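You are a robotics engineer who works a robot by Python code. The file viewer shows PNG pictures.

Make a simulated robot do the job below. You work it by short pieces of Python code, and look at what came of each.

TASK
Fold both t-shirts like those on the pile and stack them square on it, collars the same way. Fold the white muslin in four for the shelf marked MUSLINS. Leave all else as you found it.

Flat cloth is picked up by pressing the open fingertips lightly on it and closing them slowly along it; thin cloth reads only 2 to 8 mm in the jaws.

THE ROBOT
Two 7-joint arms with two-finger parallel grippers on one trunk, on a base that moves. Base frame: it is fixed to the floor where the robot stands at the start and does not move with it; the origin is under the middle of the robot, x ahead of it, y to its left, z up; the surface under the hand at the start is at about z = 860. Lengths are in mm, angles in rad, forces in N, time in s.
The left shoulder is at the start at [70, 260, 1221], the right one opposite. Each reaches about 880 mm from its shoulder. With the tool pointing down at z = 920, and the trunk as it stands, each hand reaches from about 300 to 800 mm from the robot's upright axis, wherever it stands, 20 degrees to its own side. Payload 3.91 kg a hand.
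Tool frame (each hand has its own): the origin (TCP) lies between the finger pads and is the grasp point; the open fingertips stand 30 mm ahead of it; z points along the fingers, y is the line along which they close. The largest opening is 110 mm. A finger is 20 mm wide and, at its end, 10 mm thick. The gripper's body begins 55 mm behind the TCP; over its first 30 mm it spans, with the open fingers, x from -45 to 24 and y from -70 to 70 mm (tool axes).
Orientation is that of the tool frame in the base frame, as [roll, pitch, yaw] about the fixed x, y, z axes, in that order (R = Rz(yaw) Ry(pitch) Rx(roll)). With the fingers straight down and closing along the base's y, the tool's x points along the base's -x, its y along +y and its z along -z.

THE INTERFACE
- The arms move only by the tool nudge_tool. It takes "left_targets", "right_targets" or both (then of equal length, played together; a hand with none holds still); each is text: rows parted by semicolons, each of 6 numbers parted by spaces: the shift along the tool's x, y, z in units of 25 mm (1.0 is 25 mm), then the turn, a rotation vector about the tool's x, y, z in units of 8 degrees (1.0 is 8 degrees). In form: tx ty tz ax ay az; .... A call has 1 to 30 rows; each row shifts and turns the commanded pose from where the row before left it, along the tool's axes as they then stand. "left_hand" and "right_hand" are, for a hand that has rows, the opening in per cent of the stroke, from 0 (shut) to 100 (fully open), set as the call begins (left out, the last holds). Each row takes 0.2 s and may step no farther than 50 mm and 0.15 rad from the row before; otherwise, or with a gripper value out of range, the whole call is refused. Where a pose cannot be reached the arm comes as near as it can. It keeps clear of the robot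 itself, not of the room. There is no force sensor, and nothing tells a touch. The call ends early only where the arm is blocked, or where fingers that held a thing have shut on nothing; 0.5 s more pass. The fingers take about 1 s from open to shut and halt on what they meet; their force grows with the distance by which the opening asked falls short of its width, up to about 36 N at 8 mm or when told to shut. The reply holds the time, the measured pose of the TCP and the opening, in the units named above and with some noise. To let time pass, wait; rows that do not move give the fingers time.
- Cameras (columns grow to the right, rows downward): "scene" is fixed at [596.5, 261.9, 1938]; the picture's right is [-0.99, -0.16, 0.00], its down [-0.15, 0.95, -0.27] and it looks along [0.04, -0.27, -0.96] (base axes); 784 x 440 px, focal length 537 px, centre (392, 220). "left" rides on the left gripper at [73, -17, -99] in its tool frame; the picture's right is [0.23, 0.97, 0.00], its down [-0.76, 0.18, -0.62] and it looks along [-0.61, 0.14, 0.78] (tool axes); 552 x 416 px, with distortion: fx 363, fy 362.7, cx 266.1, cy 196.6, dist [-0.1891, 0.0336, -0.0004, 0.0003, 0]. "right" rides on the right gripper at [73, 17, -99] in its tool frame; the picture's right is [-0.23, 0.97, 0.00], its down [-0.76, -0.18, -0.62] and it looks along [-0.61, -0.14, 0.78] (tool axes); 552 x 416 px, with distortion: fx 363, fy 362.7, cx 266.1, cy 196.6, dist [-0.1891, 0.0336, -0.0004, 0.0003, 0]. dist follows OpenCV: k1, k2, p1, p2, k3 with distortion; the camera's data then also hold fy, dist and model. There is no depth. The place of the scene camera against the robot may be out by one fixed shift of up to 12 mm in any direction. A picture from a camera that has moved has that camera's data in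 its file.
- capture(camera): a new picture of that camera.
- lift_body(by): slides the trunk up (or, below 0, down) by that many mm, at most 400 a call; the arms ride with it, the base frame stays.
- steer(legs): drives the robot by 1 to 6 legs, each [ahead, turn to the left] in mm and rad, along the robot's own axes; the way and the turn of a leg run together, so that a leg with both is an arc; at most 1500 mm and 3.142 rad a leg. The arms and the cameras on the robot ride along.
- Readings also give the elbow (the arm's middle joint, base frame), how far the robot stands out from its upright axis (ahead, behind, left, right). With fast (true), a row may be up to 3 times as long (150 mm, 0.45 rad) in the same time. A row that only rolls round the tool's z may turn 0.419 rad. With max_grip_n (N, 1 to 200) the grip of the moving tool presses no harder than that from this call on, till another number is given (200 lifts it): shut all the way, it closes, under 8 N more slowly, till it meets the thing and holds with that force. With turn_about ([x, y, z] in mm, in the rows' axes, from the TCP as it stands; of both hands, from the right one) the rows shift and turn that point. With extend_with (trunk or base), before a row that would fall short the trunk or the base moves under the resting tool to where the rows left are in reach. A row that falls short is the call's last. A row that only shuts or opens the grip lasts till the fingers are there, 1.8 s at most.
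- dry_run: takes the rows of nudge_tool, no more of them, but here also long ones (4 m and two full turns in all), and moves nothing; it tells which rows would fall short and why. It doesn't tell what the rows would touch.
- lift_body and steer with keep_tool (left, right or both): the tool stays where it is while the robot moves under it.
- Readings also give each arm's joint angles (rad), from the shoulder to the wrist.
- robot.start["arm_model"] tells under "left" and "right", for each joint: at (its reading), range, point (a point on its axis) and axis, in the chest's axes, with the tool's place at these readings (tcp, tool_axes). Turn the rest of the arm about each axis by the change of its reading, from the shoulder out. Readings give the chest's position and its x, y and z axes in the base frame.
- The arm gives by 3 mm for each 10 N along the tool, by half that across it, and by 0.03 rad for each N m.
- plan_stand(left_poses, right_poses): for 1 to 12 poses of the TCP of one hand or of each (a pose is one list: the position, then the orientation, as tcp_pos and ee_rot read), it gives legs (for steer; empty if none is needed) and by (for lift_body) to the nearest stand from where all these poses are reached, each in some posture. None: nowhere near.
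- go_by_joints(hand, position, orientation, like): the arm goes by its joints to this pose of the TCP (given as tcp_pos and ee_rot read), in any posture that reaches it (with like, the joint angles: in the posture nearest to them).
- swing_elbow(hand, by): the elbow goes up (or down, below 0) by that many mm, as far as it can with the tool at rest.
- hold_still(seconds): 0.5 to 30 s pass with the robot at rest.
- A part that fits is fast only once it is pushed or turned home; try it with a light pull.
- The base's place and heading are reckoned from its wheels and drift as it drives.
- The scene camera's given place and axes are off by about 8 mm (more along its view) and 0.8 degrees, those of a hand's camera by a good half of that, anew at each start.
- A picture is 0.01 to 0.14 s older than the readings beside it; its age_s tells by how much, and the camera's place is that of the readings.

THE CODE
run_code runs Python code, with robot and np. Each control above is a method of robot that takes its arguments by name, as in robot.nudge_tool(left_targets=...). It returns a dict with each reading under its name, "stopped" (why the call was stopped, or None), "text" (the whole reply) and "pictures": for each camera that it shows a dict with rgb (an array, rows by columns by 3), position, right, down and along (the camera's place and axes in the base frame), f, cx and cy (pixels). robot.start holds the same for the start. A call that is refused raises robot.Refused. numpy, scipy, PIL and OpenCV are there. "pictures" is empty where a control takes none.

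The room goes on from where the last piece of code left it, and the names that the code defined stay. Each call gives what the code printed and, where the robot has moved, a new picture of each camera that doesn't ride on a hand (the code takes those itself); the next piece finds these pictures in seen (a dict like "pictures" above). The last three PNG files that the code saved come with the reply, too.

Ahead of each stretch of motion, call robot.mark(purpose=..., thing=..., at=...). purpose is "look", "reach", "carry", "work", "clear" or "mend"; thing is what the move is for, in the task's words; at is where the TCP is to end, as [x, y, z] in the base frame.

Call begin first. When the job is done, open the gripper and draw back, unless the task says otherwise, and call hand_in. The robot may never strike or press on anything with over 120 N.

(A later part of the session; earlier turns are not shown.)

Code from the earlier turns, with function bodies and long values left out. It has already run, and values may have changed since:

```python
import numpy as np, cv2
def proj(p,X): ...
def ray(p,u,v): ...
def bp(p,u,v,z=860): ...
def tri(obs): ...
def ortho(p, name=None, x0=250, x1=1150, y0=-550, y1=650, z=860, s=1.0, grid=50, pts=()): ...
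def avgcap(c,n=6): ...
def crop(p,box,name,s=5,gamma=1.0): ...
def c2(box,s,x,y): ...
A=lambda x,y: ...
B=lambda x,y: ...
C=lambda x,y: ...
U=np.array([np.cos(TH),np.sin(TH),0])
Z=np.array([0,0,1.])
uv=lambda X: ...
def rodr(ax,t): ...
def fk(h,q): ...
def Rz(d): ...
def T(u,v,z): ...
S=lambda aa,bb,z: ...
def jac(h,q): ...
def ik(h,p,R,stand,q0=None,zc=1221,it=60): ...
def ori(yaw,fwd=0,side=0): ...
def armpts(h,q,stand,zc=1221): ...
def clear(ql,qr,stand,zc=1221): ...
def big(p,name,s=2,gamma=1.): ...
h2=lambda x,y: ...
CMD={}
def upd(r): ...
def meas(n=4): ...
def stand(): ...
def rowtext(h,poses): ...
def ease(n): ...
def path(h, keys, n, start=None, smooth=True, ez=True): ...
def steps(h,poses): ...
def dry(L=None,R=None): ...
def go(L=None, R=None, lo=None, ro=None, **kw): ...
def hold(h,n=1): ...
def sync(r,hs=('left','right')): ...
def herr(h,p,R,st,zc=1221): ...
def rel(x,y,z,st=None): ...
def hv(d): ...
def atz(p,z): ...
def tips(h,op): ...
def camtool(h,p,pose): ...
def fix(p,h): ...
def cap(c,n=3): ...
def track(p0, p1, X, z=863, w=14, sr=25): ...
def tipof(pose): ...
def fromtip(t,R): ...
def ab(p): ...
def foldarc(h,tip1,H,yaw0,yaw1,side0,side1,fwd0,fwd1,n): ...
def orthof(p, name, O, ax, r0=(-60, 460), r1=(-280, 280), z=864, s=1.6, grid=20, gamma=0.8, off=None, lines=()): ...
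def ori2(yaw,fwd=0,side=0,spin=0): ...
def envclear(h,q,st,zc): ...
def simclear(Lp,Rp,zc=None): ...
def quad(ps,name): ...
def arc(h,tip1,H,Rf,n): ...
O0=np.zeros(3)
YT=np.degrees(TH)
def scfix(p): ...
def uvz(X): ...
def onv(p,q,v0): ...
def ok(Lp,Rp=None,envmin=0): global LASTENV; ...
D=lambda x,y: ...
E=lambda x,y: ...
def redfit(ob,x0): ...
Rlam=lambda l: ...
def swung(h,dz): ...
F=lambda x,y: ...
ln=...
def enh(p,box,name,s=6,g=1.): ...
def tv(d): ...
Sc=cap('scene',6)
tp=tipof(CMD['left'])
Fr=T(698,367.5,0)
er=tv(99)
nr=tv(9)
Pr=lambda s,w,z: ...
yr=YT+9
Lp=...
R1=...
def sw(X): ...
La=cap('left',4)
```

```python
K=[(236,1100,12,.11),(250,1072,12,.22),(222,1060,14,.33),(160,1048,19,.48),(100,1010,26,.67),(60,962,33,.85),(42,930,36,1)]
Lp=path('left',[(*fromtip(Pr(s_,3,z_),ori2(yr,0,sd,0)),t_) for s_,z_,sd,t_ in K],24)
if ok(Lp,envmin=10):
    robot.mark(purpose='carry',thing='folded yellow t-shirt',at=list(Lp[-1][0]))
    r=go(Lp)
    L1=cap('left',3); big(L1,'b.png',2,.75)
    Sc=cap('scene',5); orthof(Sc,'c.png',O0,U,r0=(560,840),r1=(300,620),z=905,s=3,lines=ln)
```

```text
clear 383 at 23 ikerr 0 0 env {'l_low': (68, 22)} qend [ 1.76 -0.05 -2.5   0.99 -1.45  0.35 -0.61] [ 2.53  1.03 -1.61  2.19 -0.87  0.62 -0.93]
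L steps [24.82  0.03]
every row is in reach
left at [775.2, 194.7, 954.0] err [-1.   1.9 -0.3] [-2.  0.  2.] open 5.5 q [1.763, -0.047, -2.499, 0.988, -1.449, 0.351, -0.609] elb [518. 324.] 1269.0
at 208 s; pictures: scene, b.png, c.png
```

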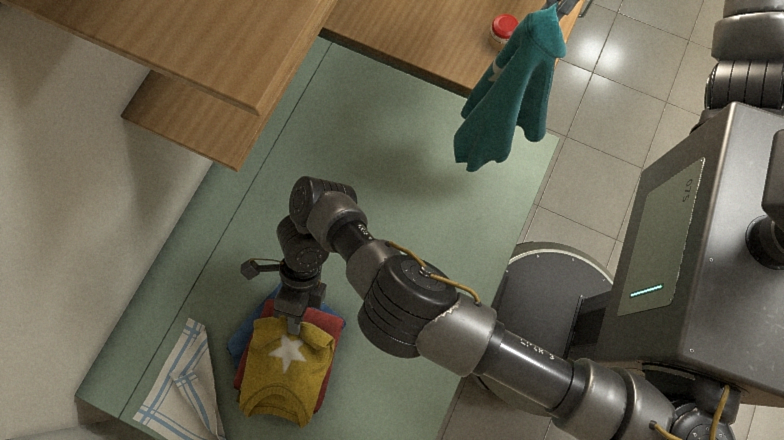

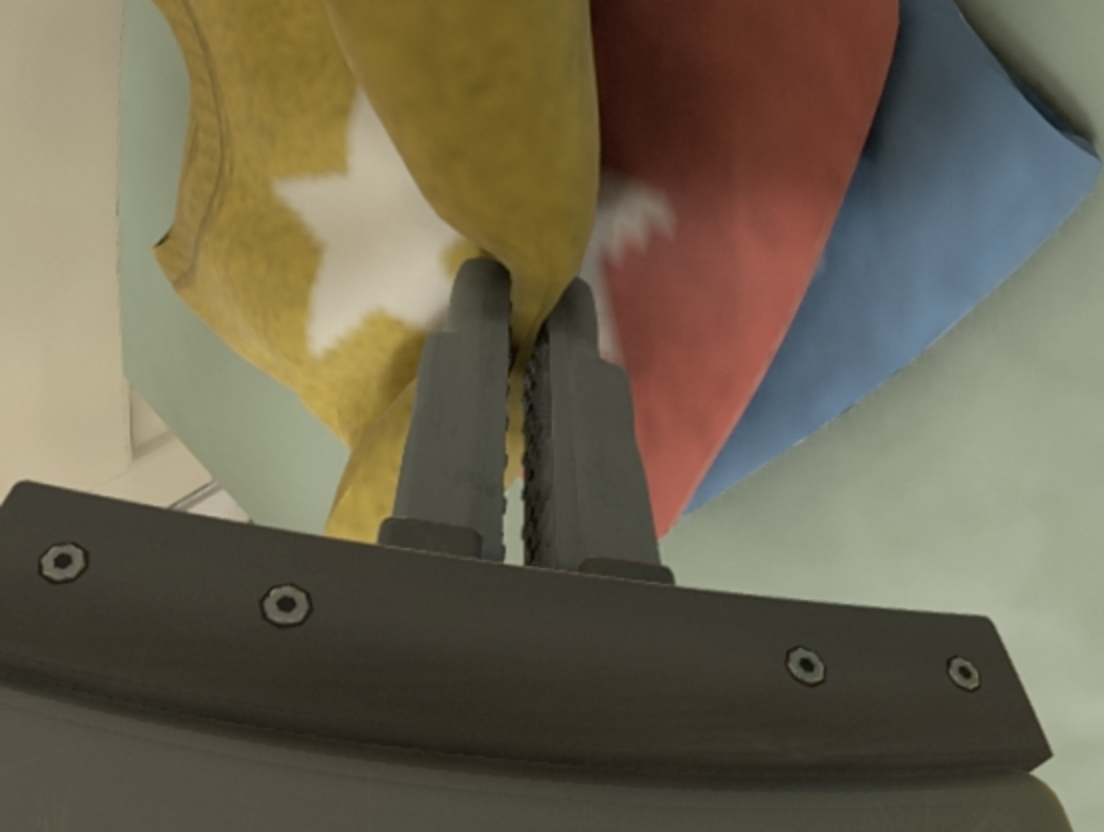

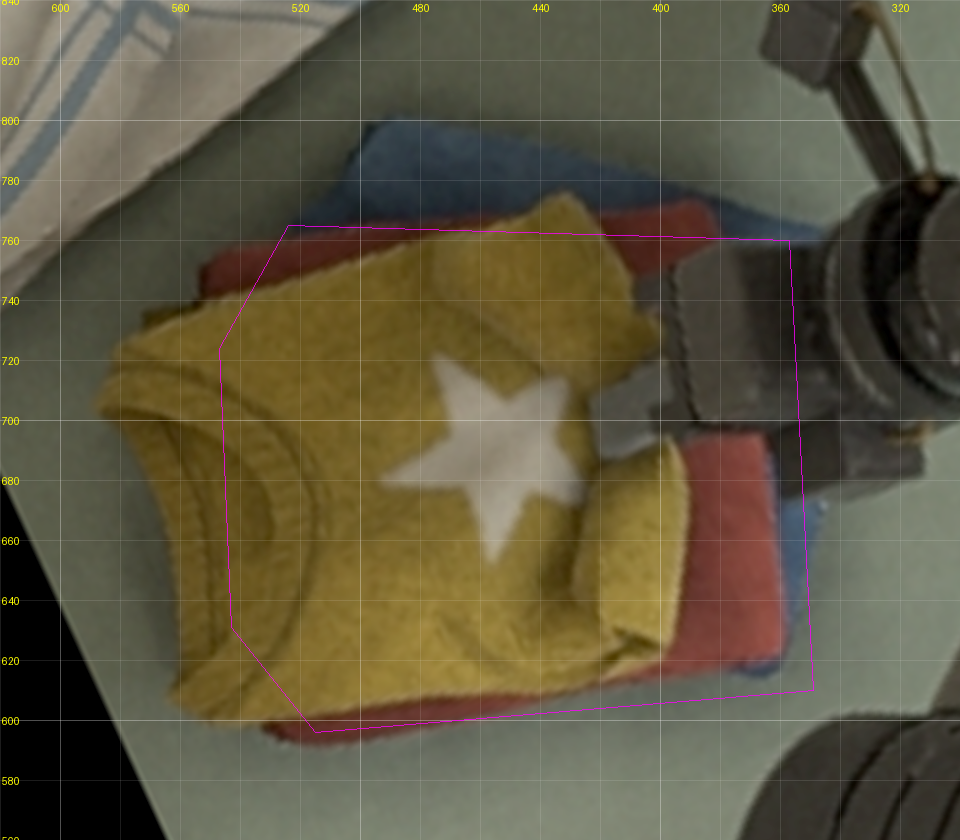

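```python
Lp=path('left',[fromtip(Pr(21,4,916),ori2(yr,0,46,0))],6)
if ok(Lp,envmin=5):
    robot.mark(purpose='carry',thing='folded yellow t-shirt',at=list(Lp[-1][0]))
    r=go(Lp)
    L1=cap('left',3); big(L1,'b.png',2,.75)
    Sc=cap('scene',5); orthof(Sc,'c.png',O0,U,r0=(560,840),r1=(300,620),z=905,s=3,lines=ln)
```

```text
clear 363 at 5 ikerr 32 0 env {'l_low': (69, 0)} qend [ 1.73 -0.13 -2.55  1.03 -1.45  0.29 -0.5 ] [ 2.53  1.03 -1.61  2.19 -0.87  0.62 -0.93]
L steps [6.32 0.04]
left hand would fall short: row 3, 4, 5 (row 3: joint 3, 5 at its end (1 is at the shoulder); short by 5.0 mm and 0.035 rad; the last pose is in reach with the trunk moved by 100.0 mm; with extend_with the robot looks for a place from which the rows are in reach)
at 208 s; pictures: scene
```

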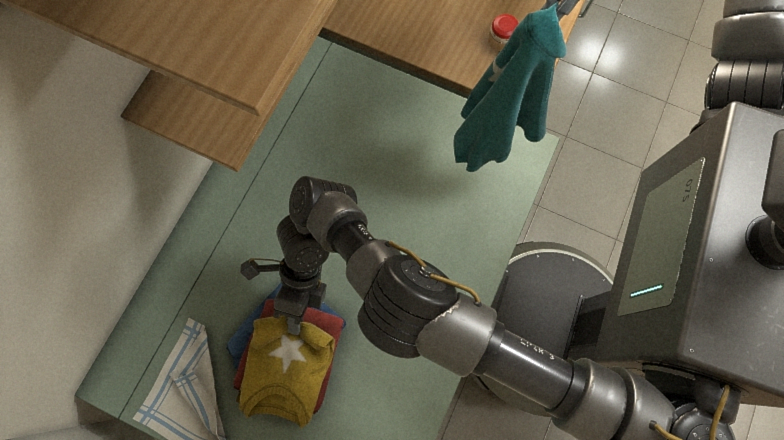

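```python
done=False
for sd,fw in [(42,3),(40,0),(39,0),(37,0)]:
    Lp=path('left',[fromtip(Pr(21,4,914),ori2(yr,fw,sd,0))],5)
    if ok(Lp,envmin=5):
        robot.mark(purpose='carry',thing='folded yellow t-shirt',at=list(Lp[-1][0]))
        r=go(Lp); print(sd,fw); break
L1=cap('left',3); big(L1,'b.png',2,.75)
Sc=cap('scene',5); orthof(Sc,'c.png',O0,U,r0=(560,840),r1=(300,620),z=905,s=3,lines=ln)
```

```text
clear 363 at 4 ikerr 10 0 env {'l_low': (70, 0)} qend [ 1.72 -0.13 -2.55  0.98 -1.45  0.3  -0.5 ] [ 2.53  1.03 -1.61  2.19 -0.87  0.62 -0.93]
L steps [7.47 0.03]
left hand would fall short: row 5 (row 5: joint 3, 5 at its end (1 is at the shoulder); short by 5.0 mm and 0.017 rad; the last pose is in reach with the trunk moved by 100.0 mm; with extend_with the robot looks for a place from which the rows are in reach)
clear 366 at 4 ikerr 11 0 env {'l_low': (69, 0)} qend [ 1.71 -0.13 -2.55  0.94 -1.45  0.35 -0.58] [ 2.53  1.03 -1.61  2.19 -0.87  0.62 -0.93]
L steps [7.21 0.02]
left hand would fall short: row 5 (row 5: joint 3, 5 at its end (1 is at the shoulder); short by 5.0 mm and 0.017 rad; the last pose is in reach with the trunk moved by 100.0 mm; with extend_with the robot looks for a place from which the rows are in reach)
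clear 366 at 4 ikerr 7 0 env {'l_low': (69, 0)} qend [ 1.71 -0.13 -2.55  0.93 -1.45  0.37 -0.59] [ 2.53  1.03 -1.61  2.19 -0.87  0.62 -0.93]
L steps [7.08 0.01]
every row is in reach
left at [772.3, 173.2, 937.1] err [-2.4  2.6 -0.2] [-4. -9. -7.] open 5.5 q [1.698, -0.138, -2.546, 0.885, -1.47, 0.367, -0.616] elb [519. 291.] 1243.0
39 0
at 209 s; pictures: scene, b.png, c.png
```

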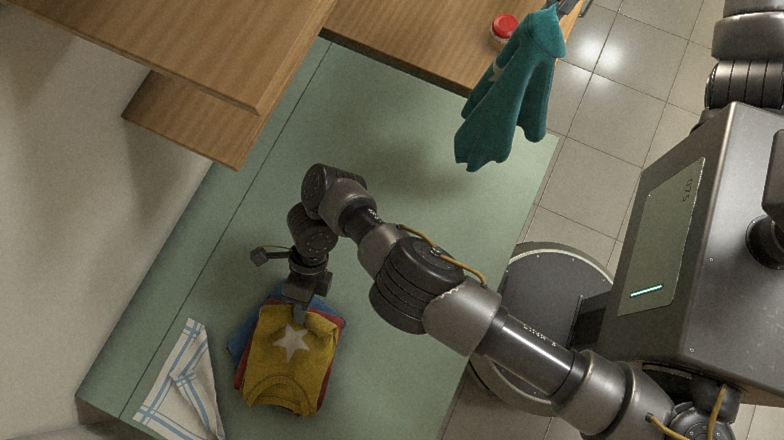

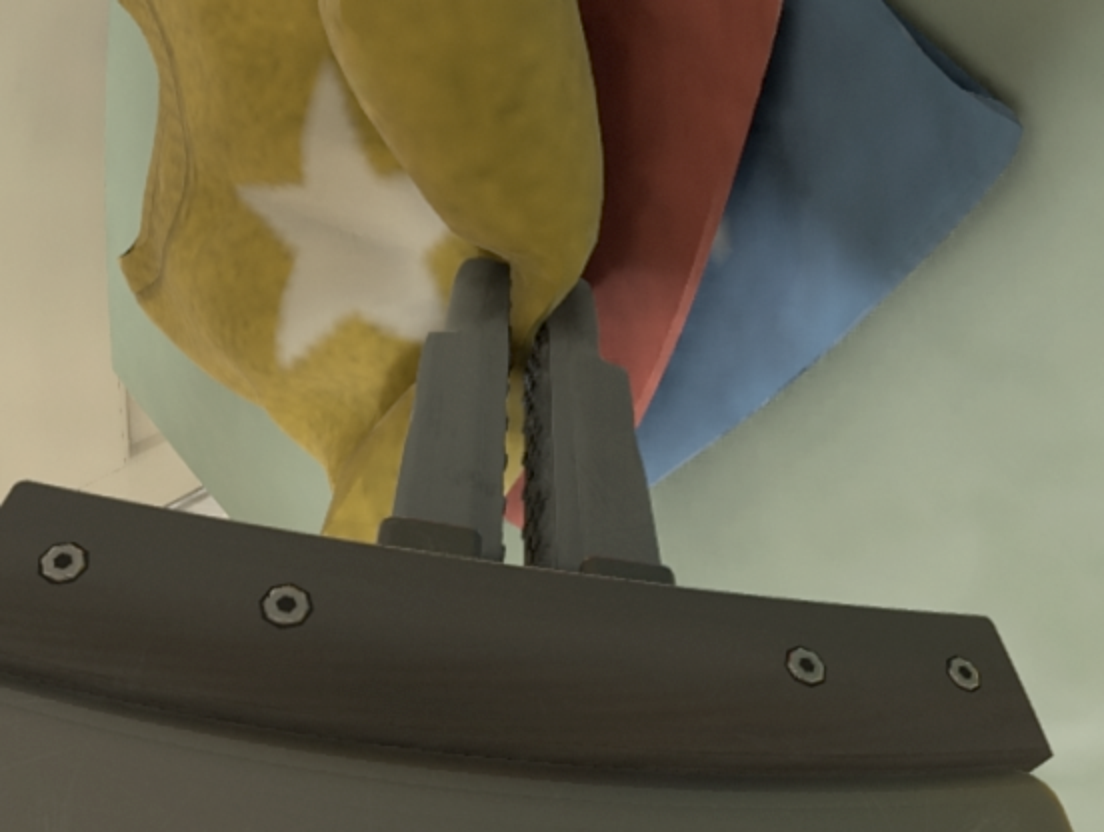

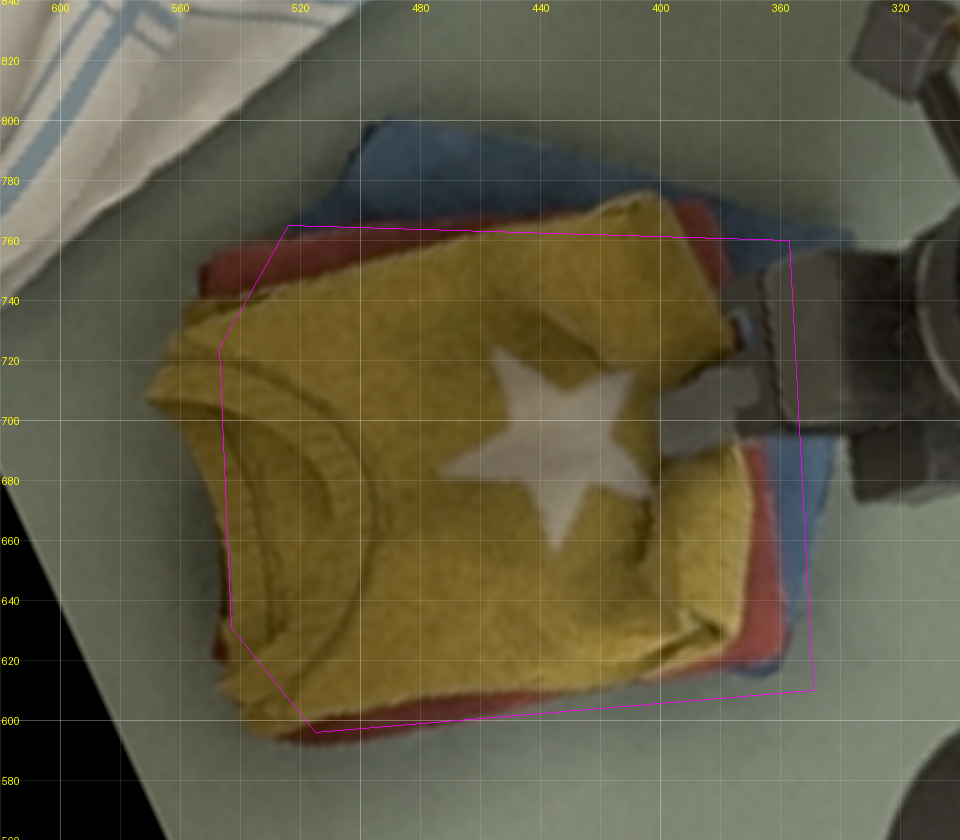

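```python
Lp=hold('left',2)+path('left',[(*fromtip(Pr(0,4,914),ori2(yr,0,32,0)),.3),(*fromtip(Pr(-28,4,915),ori2(yr,0,24,0)),.62),(*fromtip(Pr(-60,0,965),ori2(yr,0,14,0)),1)],10)
if ok(Lp,envmin=5):
    robot.mark(purpose='clear',thing='folded yellow t-shirt',at=list(Lp[-1][0]))
    r=go(Lp,lo=26)
L1=cap('left',3); big(L1,'b.png',2,.75)
Sc=cap('scene',5); orthof(Sc,'c.png',O0,U,r0=(560,840),r1=(300,620),z=910,s=3,lines=ln)
```

```text
clear 354 at 11 ikerr 7 0 env {'l_low': (56, 10)} qend [ 1.87  0.03 -2.25  1.09 -1.34  0.46 -0.54] [ 2.53  1.03 -1.61  2.19 -0.87  0.62 -0.93]
L steps [17.04  0.06]
every row is in reach
left at [762.1, 103.8, 993.8] err [-0.9  1.7 -0.3] [ 5. -6. -0.] open 25.4 q [1.883, 0.028, -2.278, 1.101, -1.319, 0.469, -0.513] elb [508. 346.] 1318.0
at 213 s; pictures: scene, b.png, c.png
```

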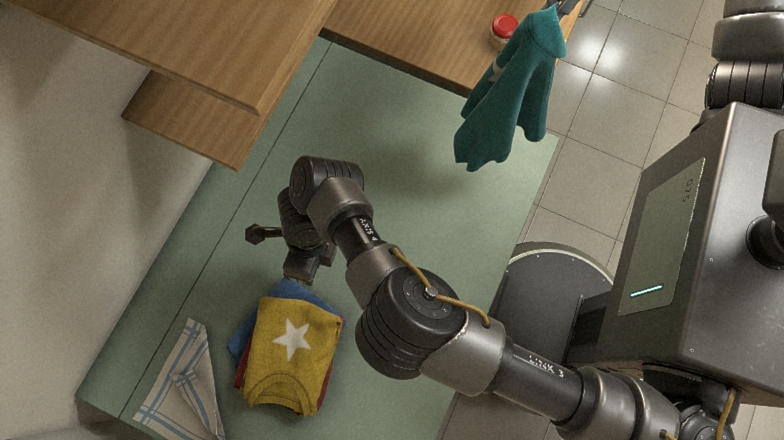

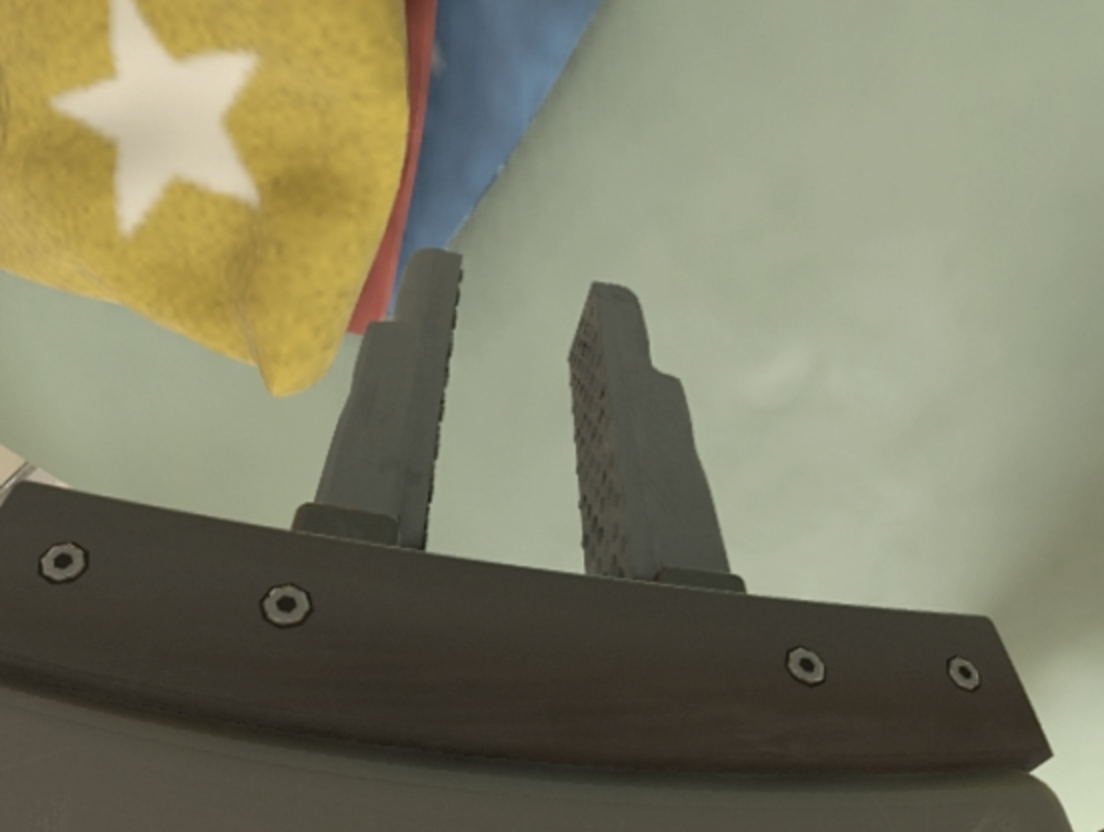

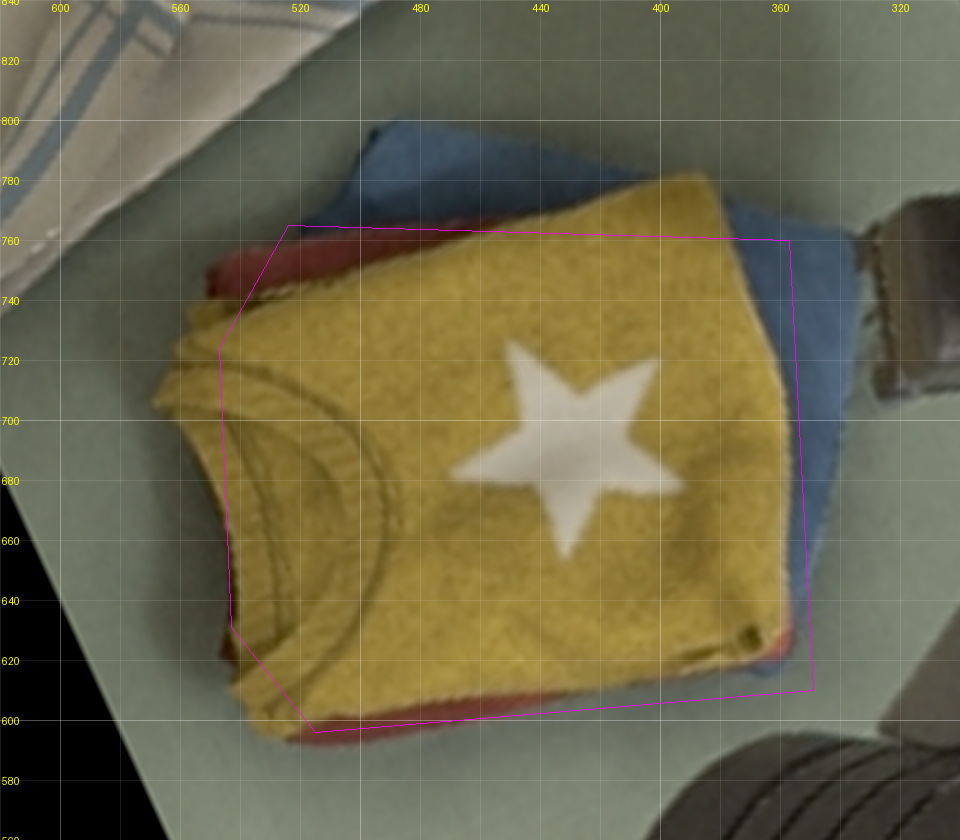

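```python
Sc=cap('scene',10); crop(Sc,(440,0,600,185),'a.png',6,.6)
Rc=cap('right',6); crop(Rc,(160,50,390,280),'b.png',4,1.0)
print(uvz(tipof(CMD['right'])), proj(scfix(Sc),tipof(CMD['right'])))
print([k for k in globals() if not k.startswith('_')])
```

```text
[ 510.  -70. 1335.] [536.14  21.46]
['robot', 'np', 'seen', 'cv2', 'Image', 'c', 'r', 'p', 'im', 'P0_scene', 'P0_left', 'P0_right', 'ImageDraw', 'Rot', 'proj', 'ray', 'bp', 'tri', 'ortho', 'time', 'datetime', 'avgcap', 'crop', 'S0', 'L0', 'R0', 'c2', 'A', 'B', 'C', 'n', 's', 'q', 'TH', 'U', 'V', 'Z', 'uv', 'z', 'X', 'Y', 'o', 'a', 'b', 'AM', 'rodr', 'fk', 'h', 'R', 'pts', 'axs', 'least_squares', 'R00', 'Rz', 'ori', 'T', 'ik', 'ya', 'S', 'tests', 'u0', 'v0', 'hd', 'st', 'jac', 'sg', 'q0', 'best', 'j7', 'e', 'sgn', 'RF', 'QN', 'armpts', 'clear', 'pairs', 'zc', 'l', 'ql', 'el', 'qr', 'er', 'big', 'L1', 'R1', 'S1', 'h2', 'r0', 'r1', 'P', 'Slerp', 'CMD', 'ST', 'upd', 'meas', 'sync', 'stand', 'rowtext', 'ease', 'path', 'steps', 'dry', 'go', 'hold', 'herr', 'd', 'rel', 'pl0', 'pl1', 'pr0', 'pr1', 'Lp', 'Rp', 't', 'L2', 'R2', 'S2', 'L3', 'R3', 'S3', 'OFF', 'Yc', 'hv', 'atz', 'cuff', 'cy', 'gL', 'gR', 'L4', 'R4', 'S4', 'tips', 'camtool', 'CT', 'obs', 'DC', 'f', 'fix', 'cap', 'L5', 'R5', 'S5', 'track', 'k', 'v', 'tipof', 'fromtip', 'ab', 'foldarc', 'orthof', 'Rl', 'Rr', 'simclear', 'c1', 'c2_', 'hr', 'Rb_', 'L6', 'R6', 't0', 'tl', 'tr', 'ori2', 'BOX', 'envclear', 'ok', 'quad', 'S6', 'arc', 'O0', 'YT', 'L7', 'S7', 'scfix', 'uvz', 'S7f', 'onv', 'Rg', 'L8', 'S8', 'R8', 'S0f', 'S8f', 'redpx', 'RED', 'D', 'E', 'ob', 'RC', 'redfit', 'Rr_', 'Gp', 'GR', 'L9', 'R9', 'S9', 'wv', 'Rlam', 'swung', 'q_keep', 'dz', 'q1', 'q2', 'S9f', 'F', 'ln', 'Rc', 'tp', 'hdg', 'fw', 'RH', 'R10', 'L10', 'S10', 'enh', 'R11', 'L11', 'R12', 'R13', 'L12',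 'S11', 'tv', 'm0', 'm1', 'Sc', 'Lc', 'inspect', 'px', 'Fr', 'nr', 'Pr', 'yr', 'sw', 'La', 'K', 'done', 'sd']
at 213 s; pictures: a.png, b.png
```

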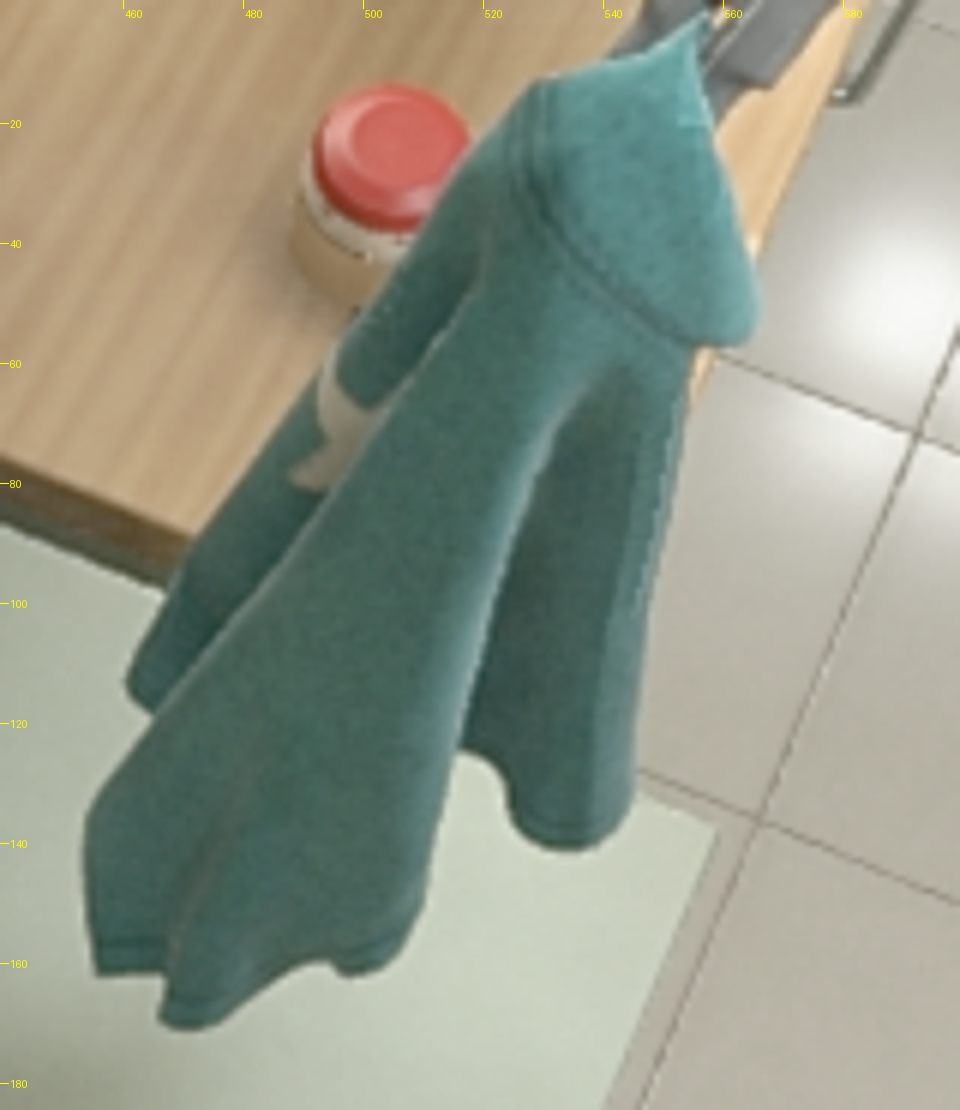

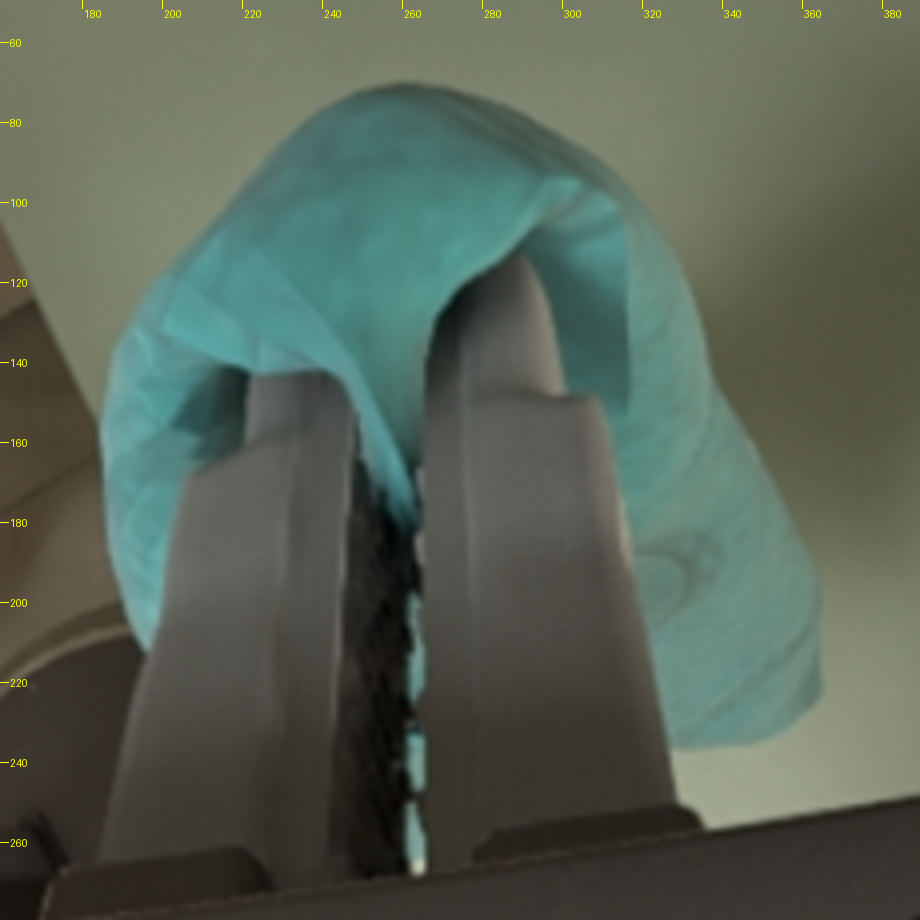

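```python
Rp=path('right',[(*fromtip(T(455,-112,1290),ori2(YT+68,50)),.16),(*fromtip(T(490,-55,1200),ori2(YT+64,48)),.34),(*fromtip(T(600,100,1010),ori2(YT+58,42)),.68),(*fromtip(T(695,228,880),ori2(YT+54,36)),1)],24)
Lp=path('left',[(*fromtip(T(670,370,1010),ori2(YT+9,0,6,35)),.5),(*fromtip(T(650,420,1030),ori2(YT,0,0,80)),1)],14); Lp=Lp+[Lp[-1]]*10
if ok(Lp,Rp,envmin=10):
    robot.mark(purpose='carry',thing='teal t-shirt',at=list(Rp[-1][0]))
    r=go(Lp,Rp,lo=40)
    L1=cap('left',3); R1=cap('right',3); quad([L1,R1],'b.png')
    Sc=cap('scene',5); orthof(Sc,'c.png',O0,U,r0=(360,860),r1=(-200,340),z=875,s=1.9,gamma=.6)
```

```text
clear 164 at 23 ikerr 0 20 env {'l_low': (61, 0)} qend [ 1.98  0.57 -1.98  1.47 -1.43  0.36  0.59] [ 1.83 -0.21 -2.49  1.44 -0.22 -0.13 -0.67]
L steps [14.64  0.12]
R steps [44.46  0.02]
right hand would fall short: row 8, 9, 10, 11, 12, 13, 14 (row 8: joint 1, 4 at its end (1 is at the shoulder); short by 35.0 mm and 0.017 rad; another posture of the arm reaches the last pose; with extend_with the robot looks for a place from which the rows are in reach)
at 213 s; pictures: scene
```

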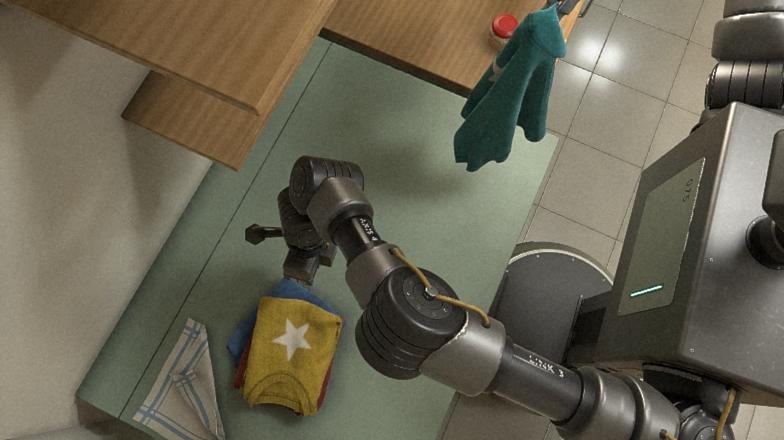

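```python
for (u1,t1,u2,t2) in [(470,44,505,38),(480,42,520,35),(490,42,530,32)]:
    Rp=path('right',[(*fromtip(T(u1,-112,1290),ori2(YT+68,t1)),.16),(*fromtip(T(u2,-55,1200),ori2(YT+62,t2)),.34),(*fromtip(T(612,100,1010),ori2(YT+57,34)),.68),(*fromtip(T(700,228,880),ori2(YT+54,34)),1)],24)
    if ok(Lp,Rp,envmin=10):
        robot.mark(purpose='carry',thing='teal t-shirt',at=list(Rp[-1][0]))
        r=go(Lp,Rp,lo=40)
        L1=cap('left',3); R1=cap('right',3); quad([L1,R1],'b.png')
        Sc=cap('scene',5); orthof(Sc,'c.png',O0,U,r0=(360,860),r1=(-200,340),z=875,s=1.9,gamma=.6)
        break
```

```text
clear 159 at 23 ikerr 0 0 env {'l_low': (61, 0)} qend [ 1.98  0.57 -1.98  1.47 -1.43  0.36  0.59] [ 1.59 -0.03 -1.98  1.35 -0.66 -0.2  -1.04]
L steps [14.64  0.12]
R steps [44.31  0.04]
every row is in reach
left at [736.8, 233.9, 1059.4] err [-1.4  1.6 -0.6] [ 0.  0. -0.] open 39.5 q [2.063, 0.539, -2.15, 1.513, -1.285, 0.433, 0.656] elb [433. 526.] 1366.0
right at [721.7, 22.6, 904.5] err [-0.6 -0.9 -0.4] [ 3. -2.  2.] open 4.0 q [1.593, -0.026, -1.99, 1.361, -0.649, -0.202, -1.051] elb [ 559. -120.] 1217.0
at 218 s; pictures: scene, b.png, c.png
```

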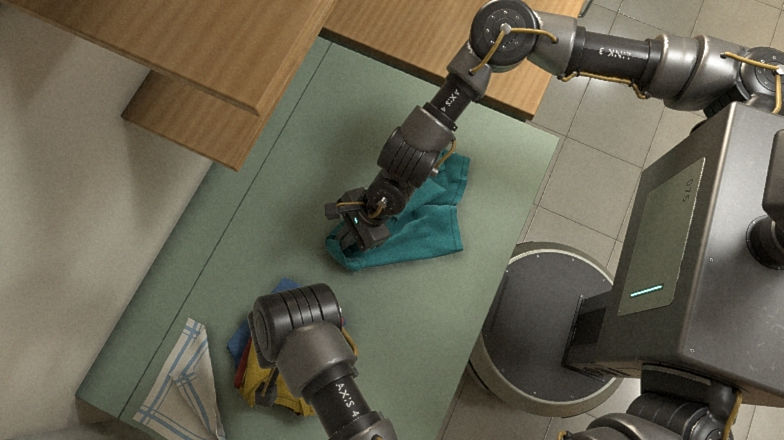

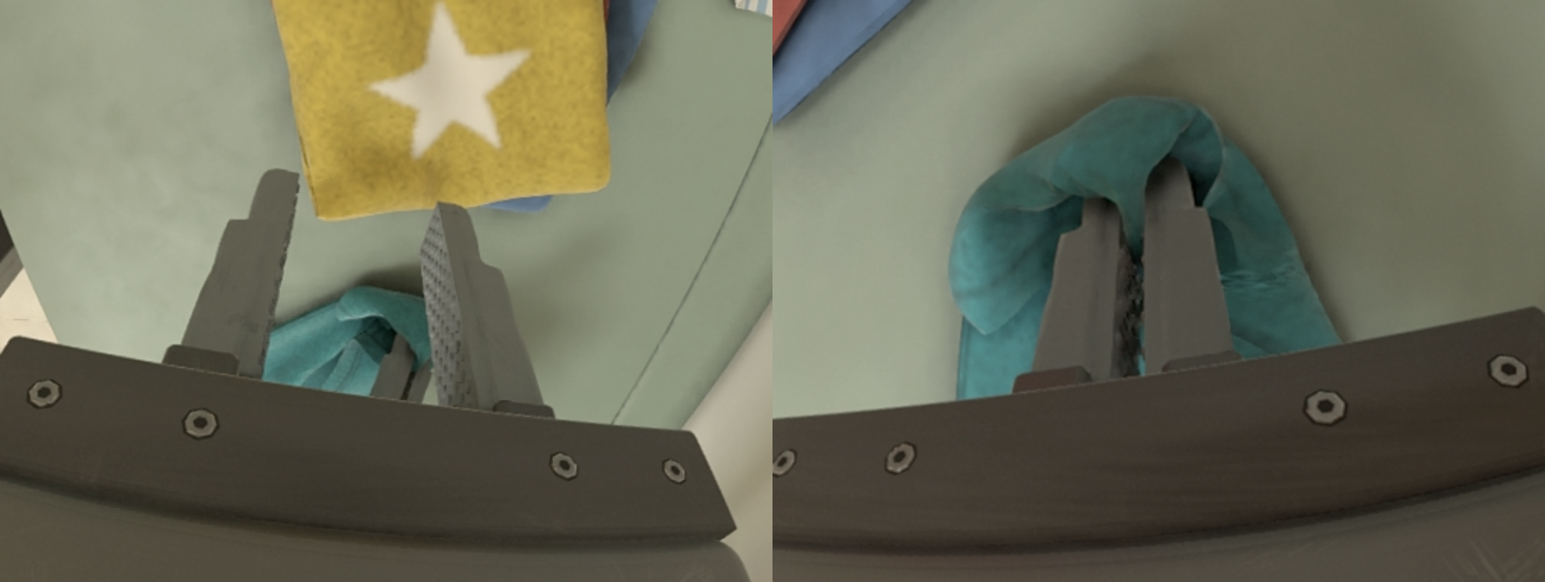

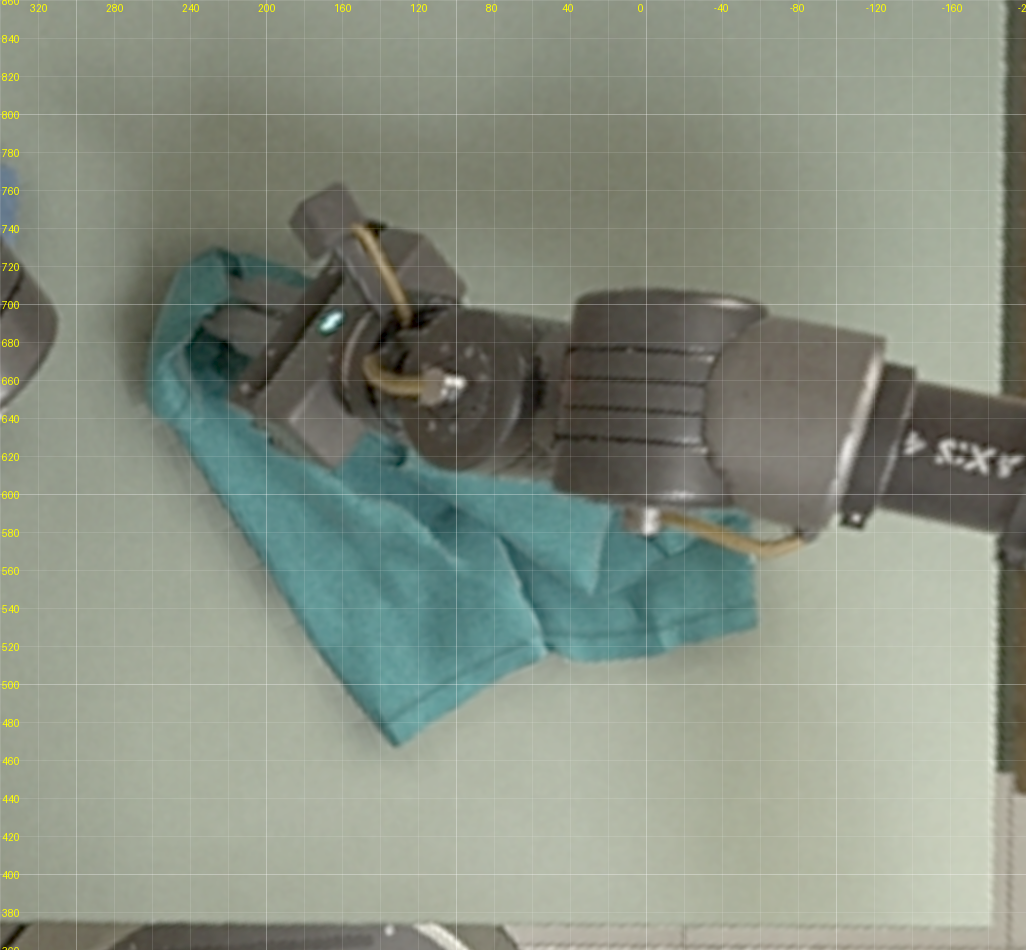

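```python
Rp=hold('right',2)+path('right',[(*fromtip(T(684,200,935),ori2(YT+52,32)),.2),(*fromtip(T(650,70,1000),ori2(YT+10,16)),.55),(*fromtip(T(630,-90,1010),ori2(YT,0,0,-50)),1)],19)
if ok(None,Rp,envmin=10):
    robot.mark(purpose='clear',thing='teal t-shirt',at=list(Rp[-1][0]))
    r=go(None,Rp,ro=36)
    L1=cap('left',3); R1=cap('right',3); quad([L1,R1],'b.png')
    Sc=cap('scene',8); orthof(Sc,'c.png',O0,U,r0=(440,800),r1=(-120,300),z=875,s=2.6,gamma=.6)
```

```text
clear 156 at 3 ikerr 0 0 env {} qend [ 2.06  0.54 -2.15  1.51 -1.28  0.43  0.66] [ 1.89  0.47 -1.78  1.8  -1.45  0.26  0.71]
R steps [29.33  0.16]
every row is in reach
Traceback (most recent call last):
  File "code96", line 5, in <module>
    r=go(None,Rp,ro=36)
  File "code11", line 57, in go
    r=robot.nudge_tool(**kw); upd(r)
Refused: row 13 steps farther than a row can; nothing moved
at 218 s; pictures: scene
```

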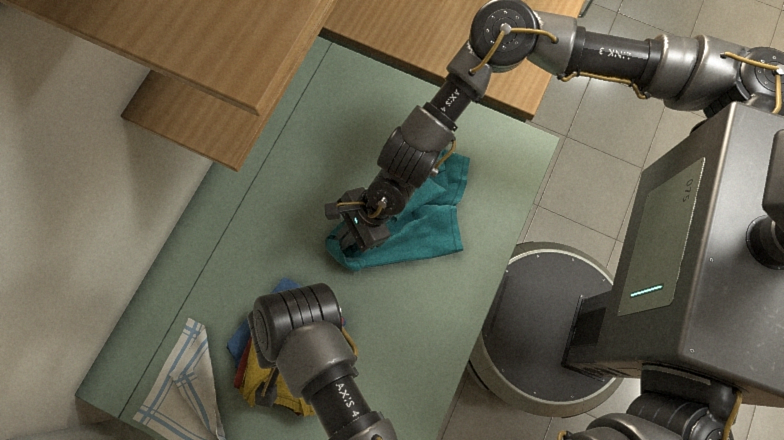

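```python
_ok=ok
def ok(Lp,Rp=None,envmin=0):
    g=_ok(Lp,Rp,envmin)
    for h,P in(('left',Lp),('right',Rp)):
        if P:
            m=steps(h,P)
            if m[0]>49.9 or m[1]>.149 or len(P)>30: print('STEP too big',h,m,len(P)); g=False
    return g
Rp=hold('right',2)+path('right',[(*fromtip(T(684,200,935),ori2(YT+52,32)),.18),(*fromtip(T(650,70,1000),ori2(YT+10,16)),.53),(*fromtip(T(630,-90,1010),ori2(YT,0,0,-45)),1)],20)
if ok(None,Rp,envmin=10):
    robot.mark(purpose='clear',thing='teal t-shirt',at=list(Rp[-1][0]))
    r=go(None,Rp,ro=36)
    L1=cap('left',3); R1=cap('right',3); quad([L1,R1],'b.png')
    Sc=cap('scene',8); orthof(Sc,'c.png',O0,U,r0=(440,800),r1=(-120,300),z=875,s=2.6,gamma=.6)
```

```text
clear 156 at 3 ikerr 0 0 env {} qend [ 2.06  0.54 -2.15  1.51 -1.28  0.43  0.66] [ 1.89  0.47 -1.78  1.8  -1.45  0.26  0.62]
R steps [27.49  0.14]
every row is in reach
right at [583.6, -254.1, 1040.2] err [ 0.1 -0.   0.2] [-3.  0.  1.] open 36.0 q [2.044, 0.428, -2.042, 1.824, -1.211, 0.349, 0.654] elb [ 519. -294.] 1370.0
at 224 s; pictures: scene, b.png, c.png
```

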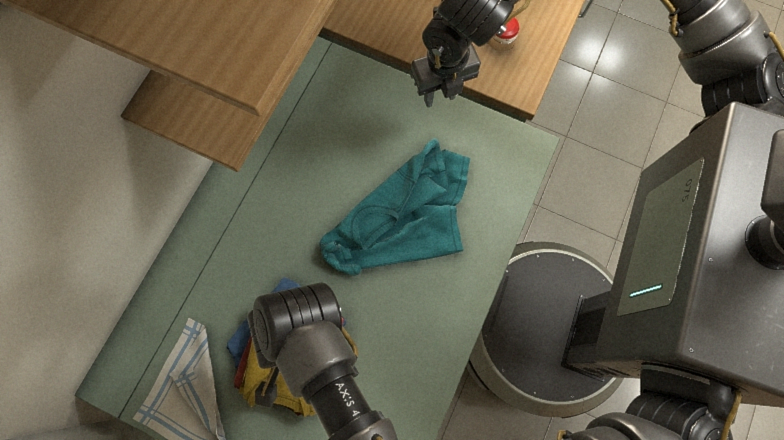

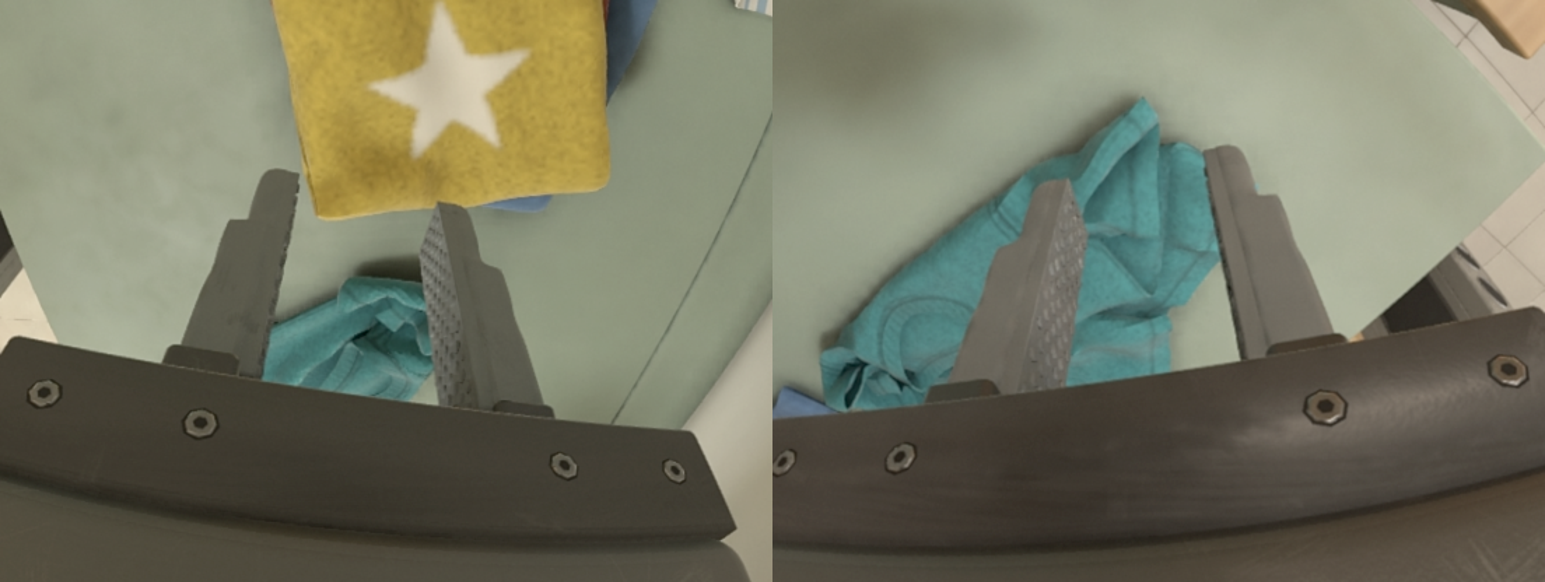

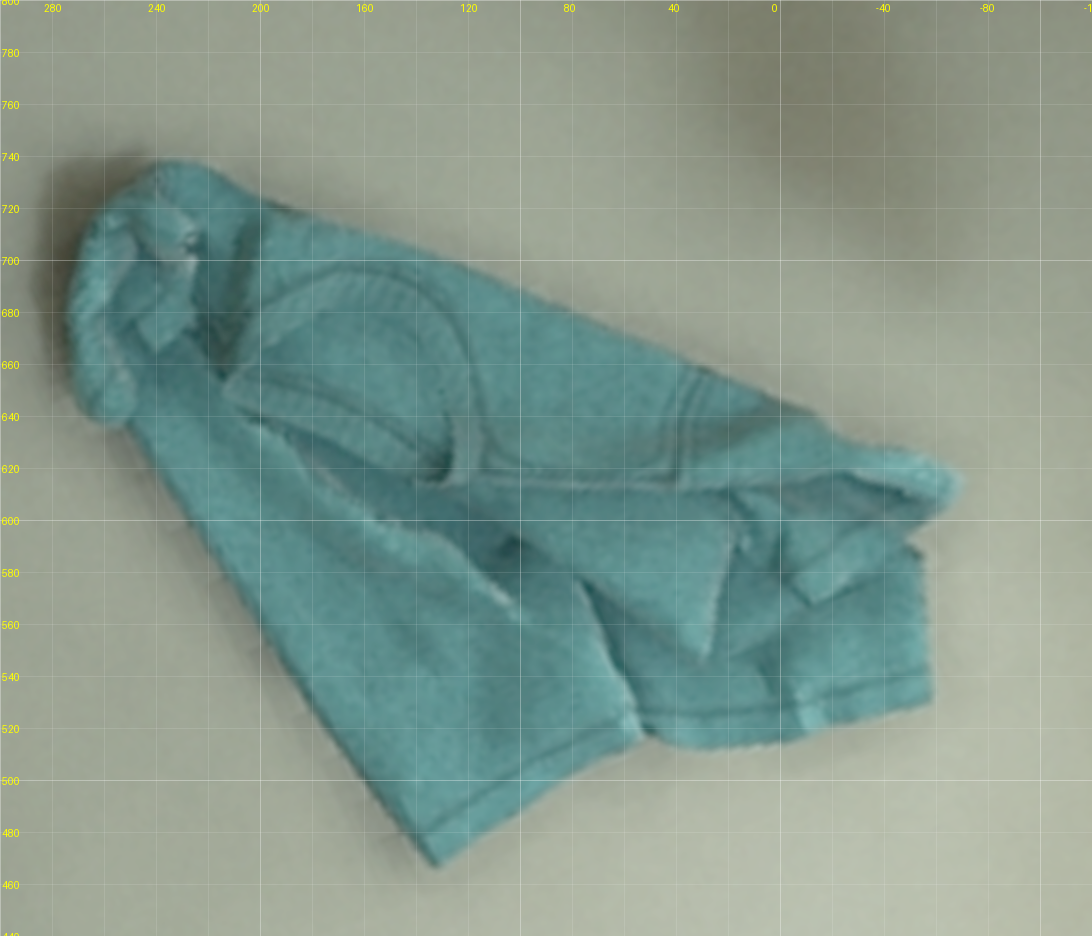

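```python
L1=cap('left',8); crop(L1,(180,185,330,295),'a.png',7,.9)
R1=cap('right',8); crop(R1,(20,180,170,305),'b.png',7,.9)
Sc=cap('scene',12); crop(Sc,(310,195,410,285),'c.png',10,.6)
```

```text
at 224 s; pictures: a.png, b.png, c.png
```

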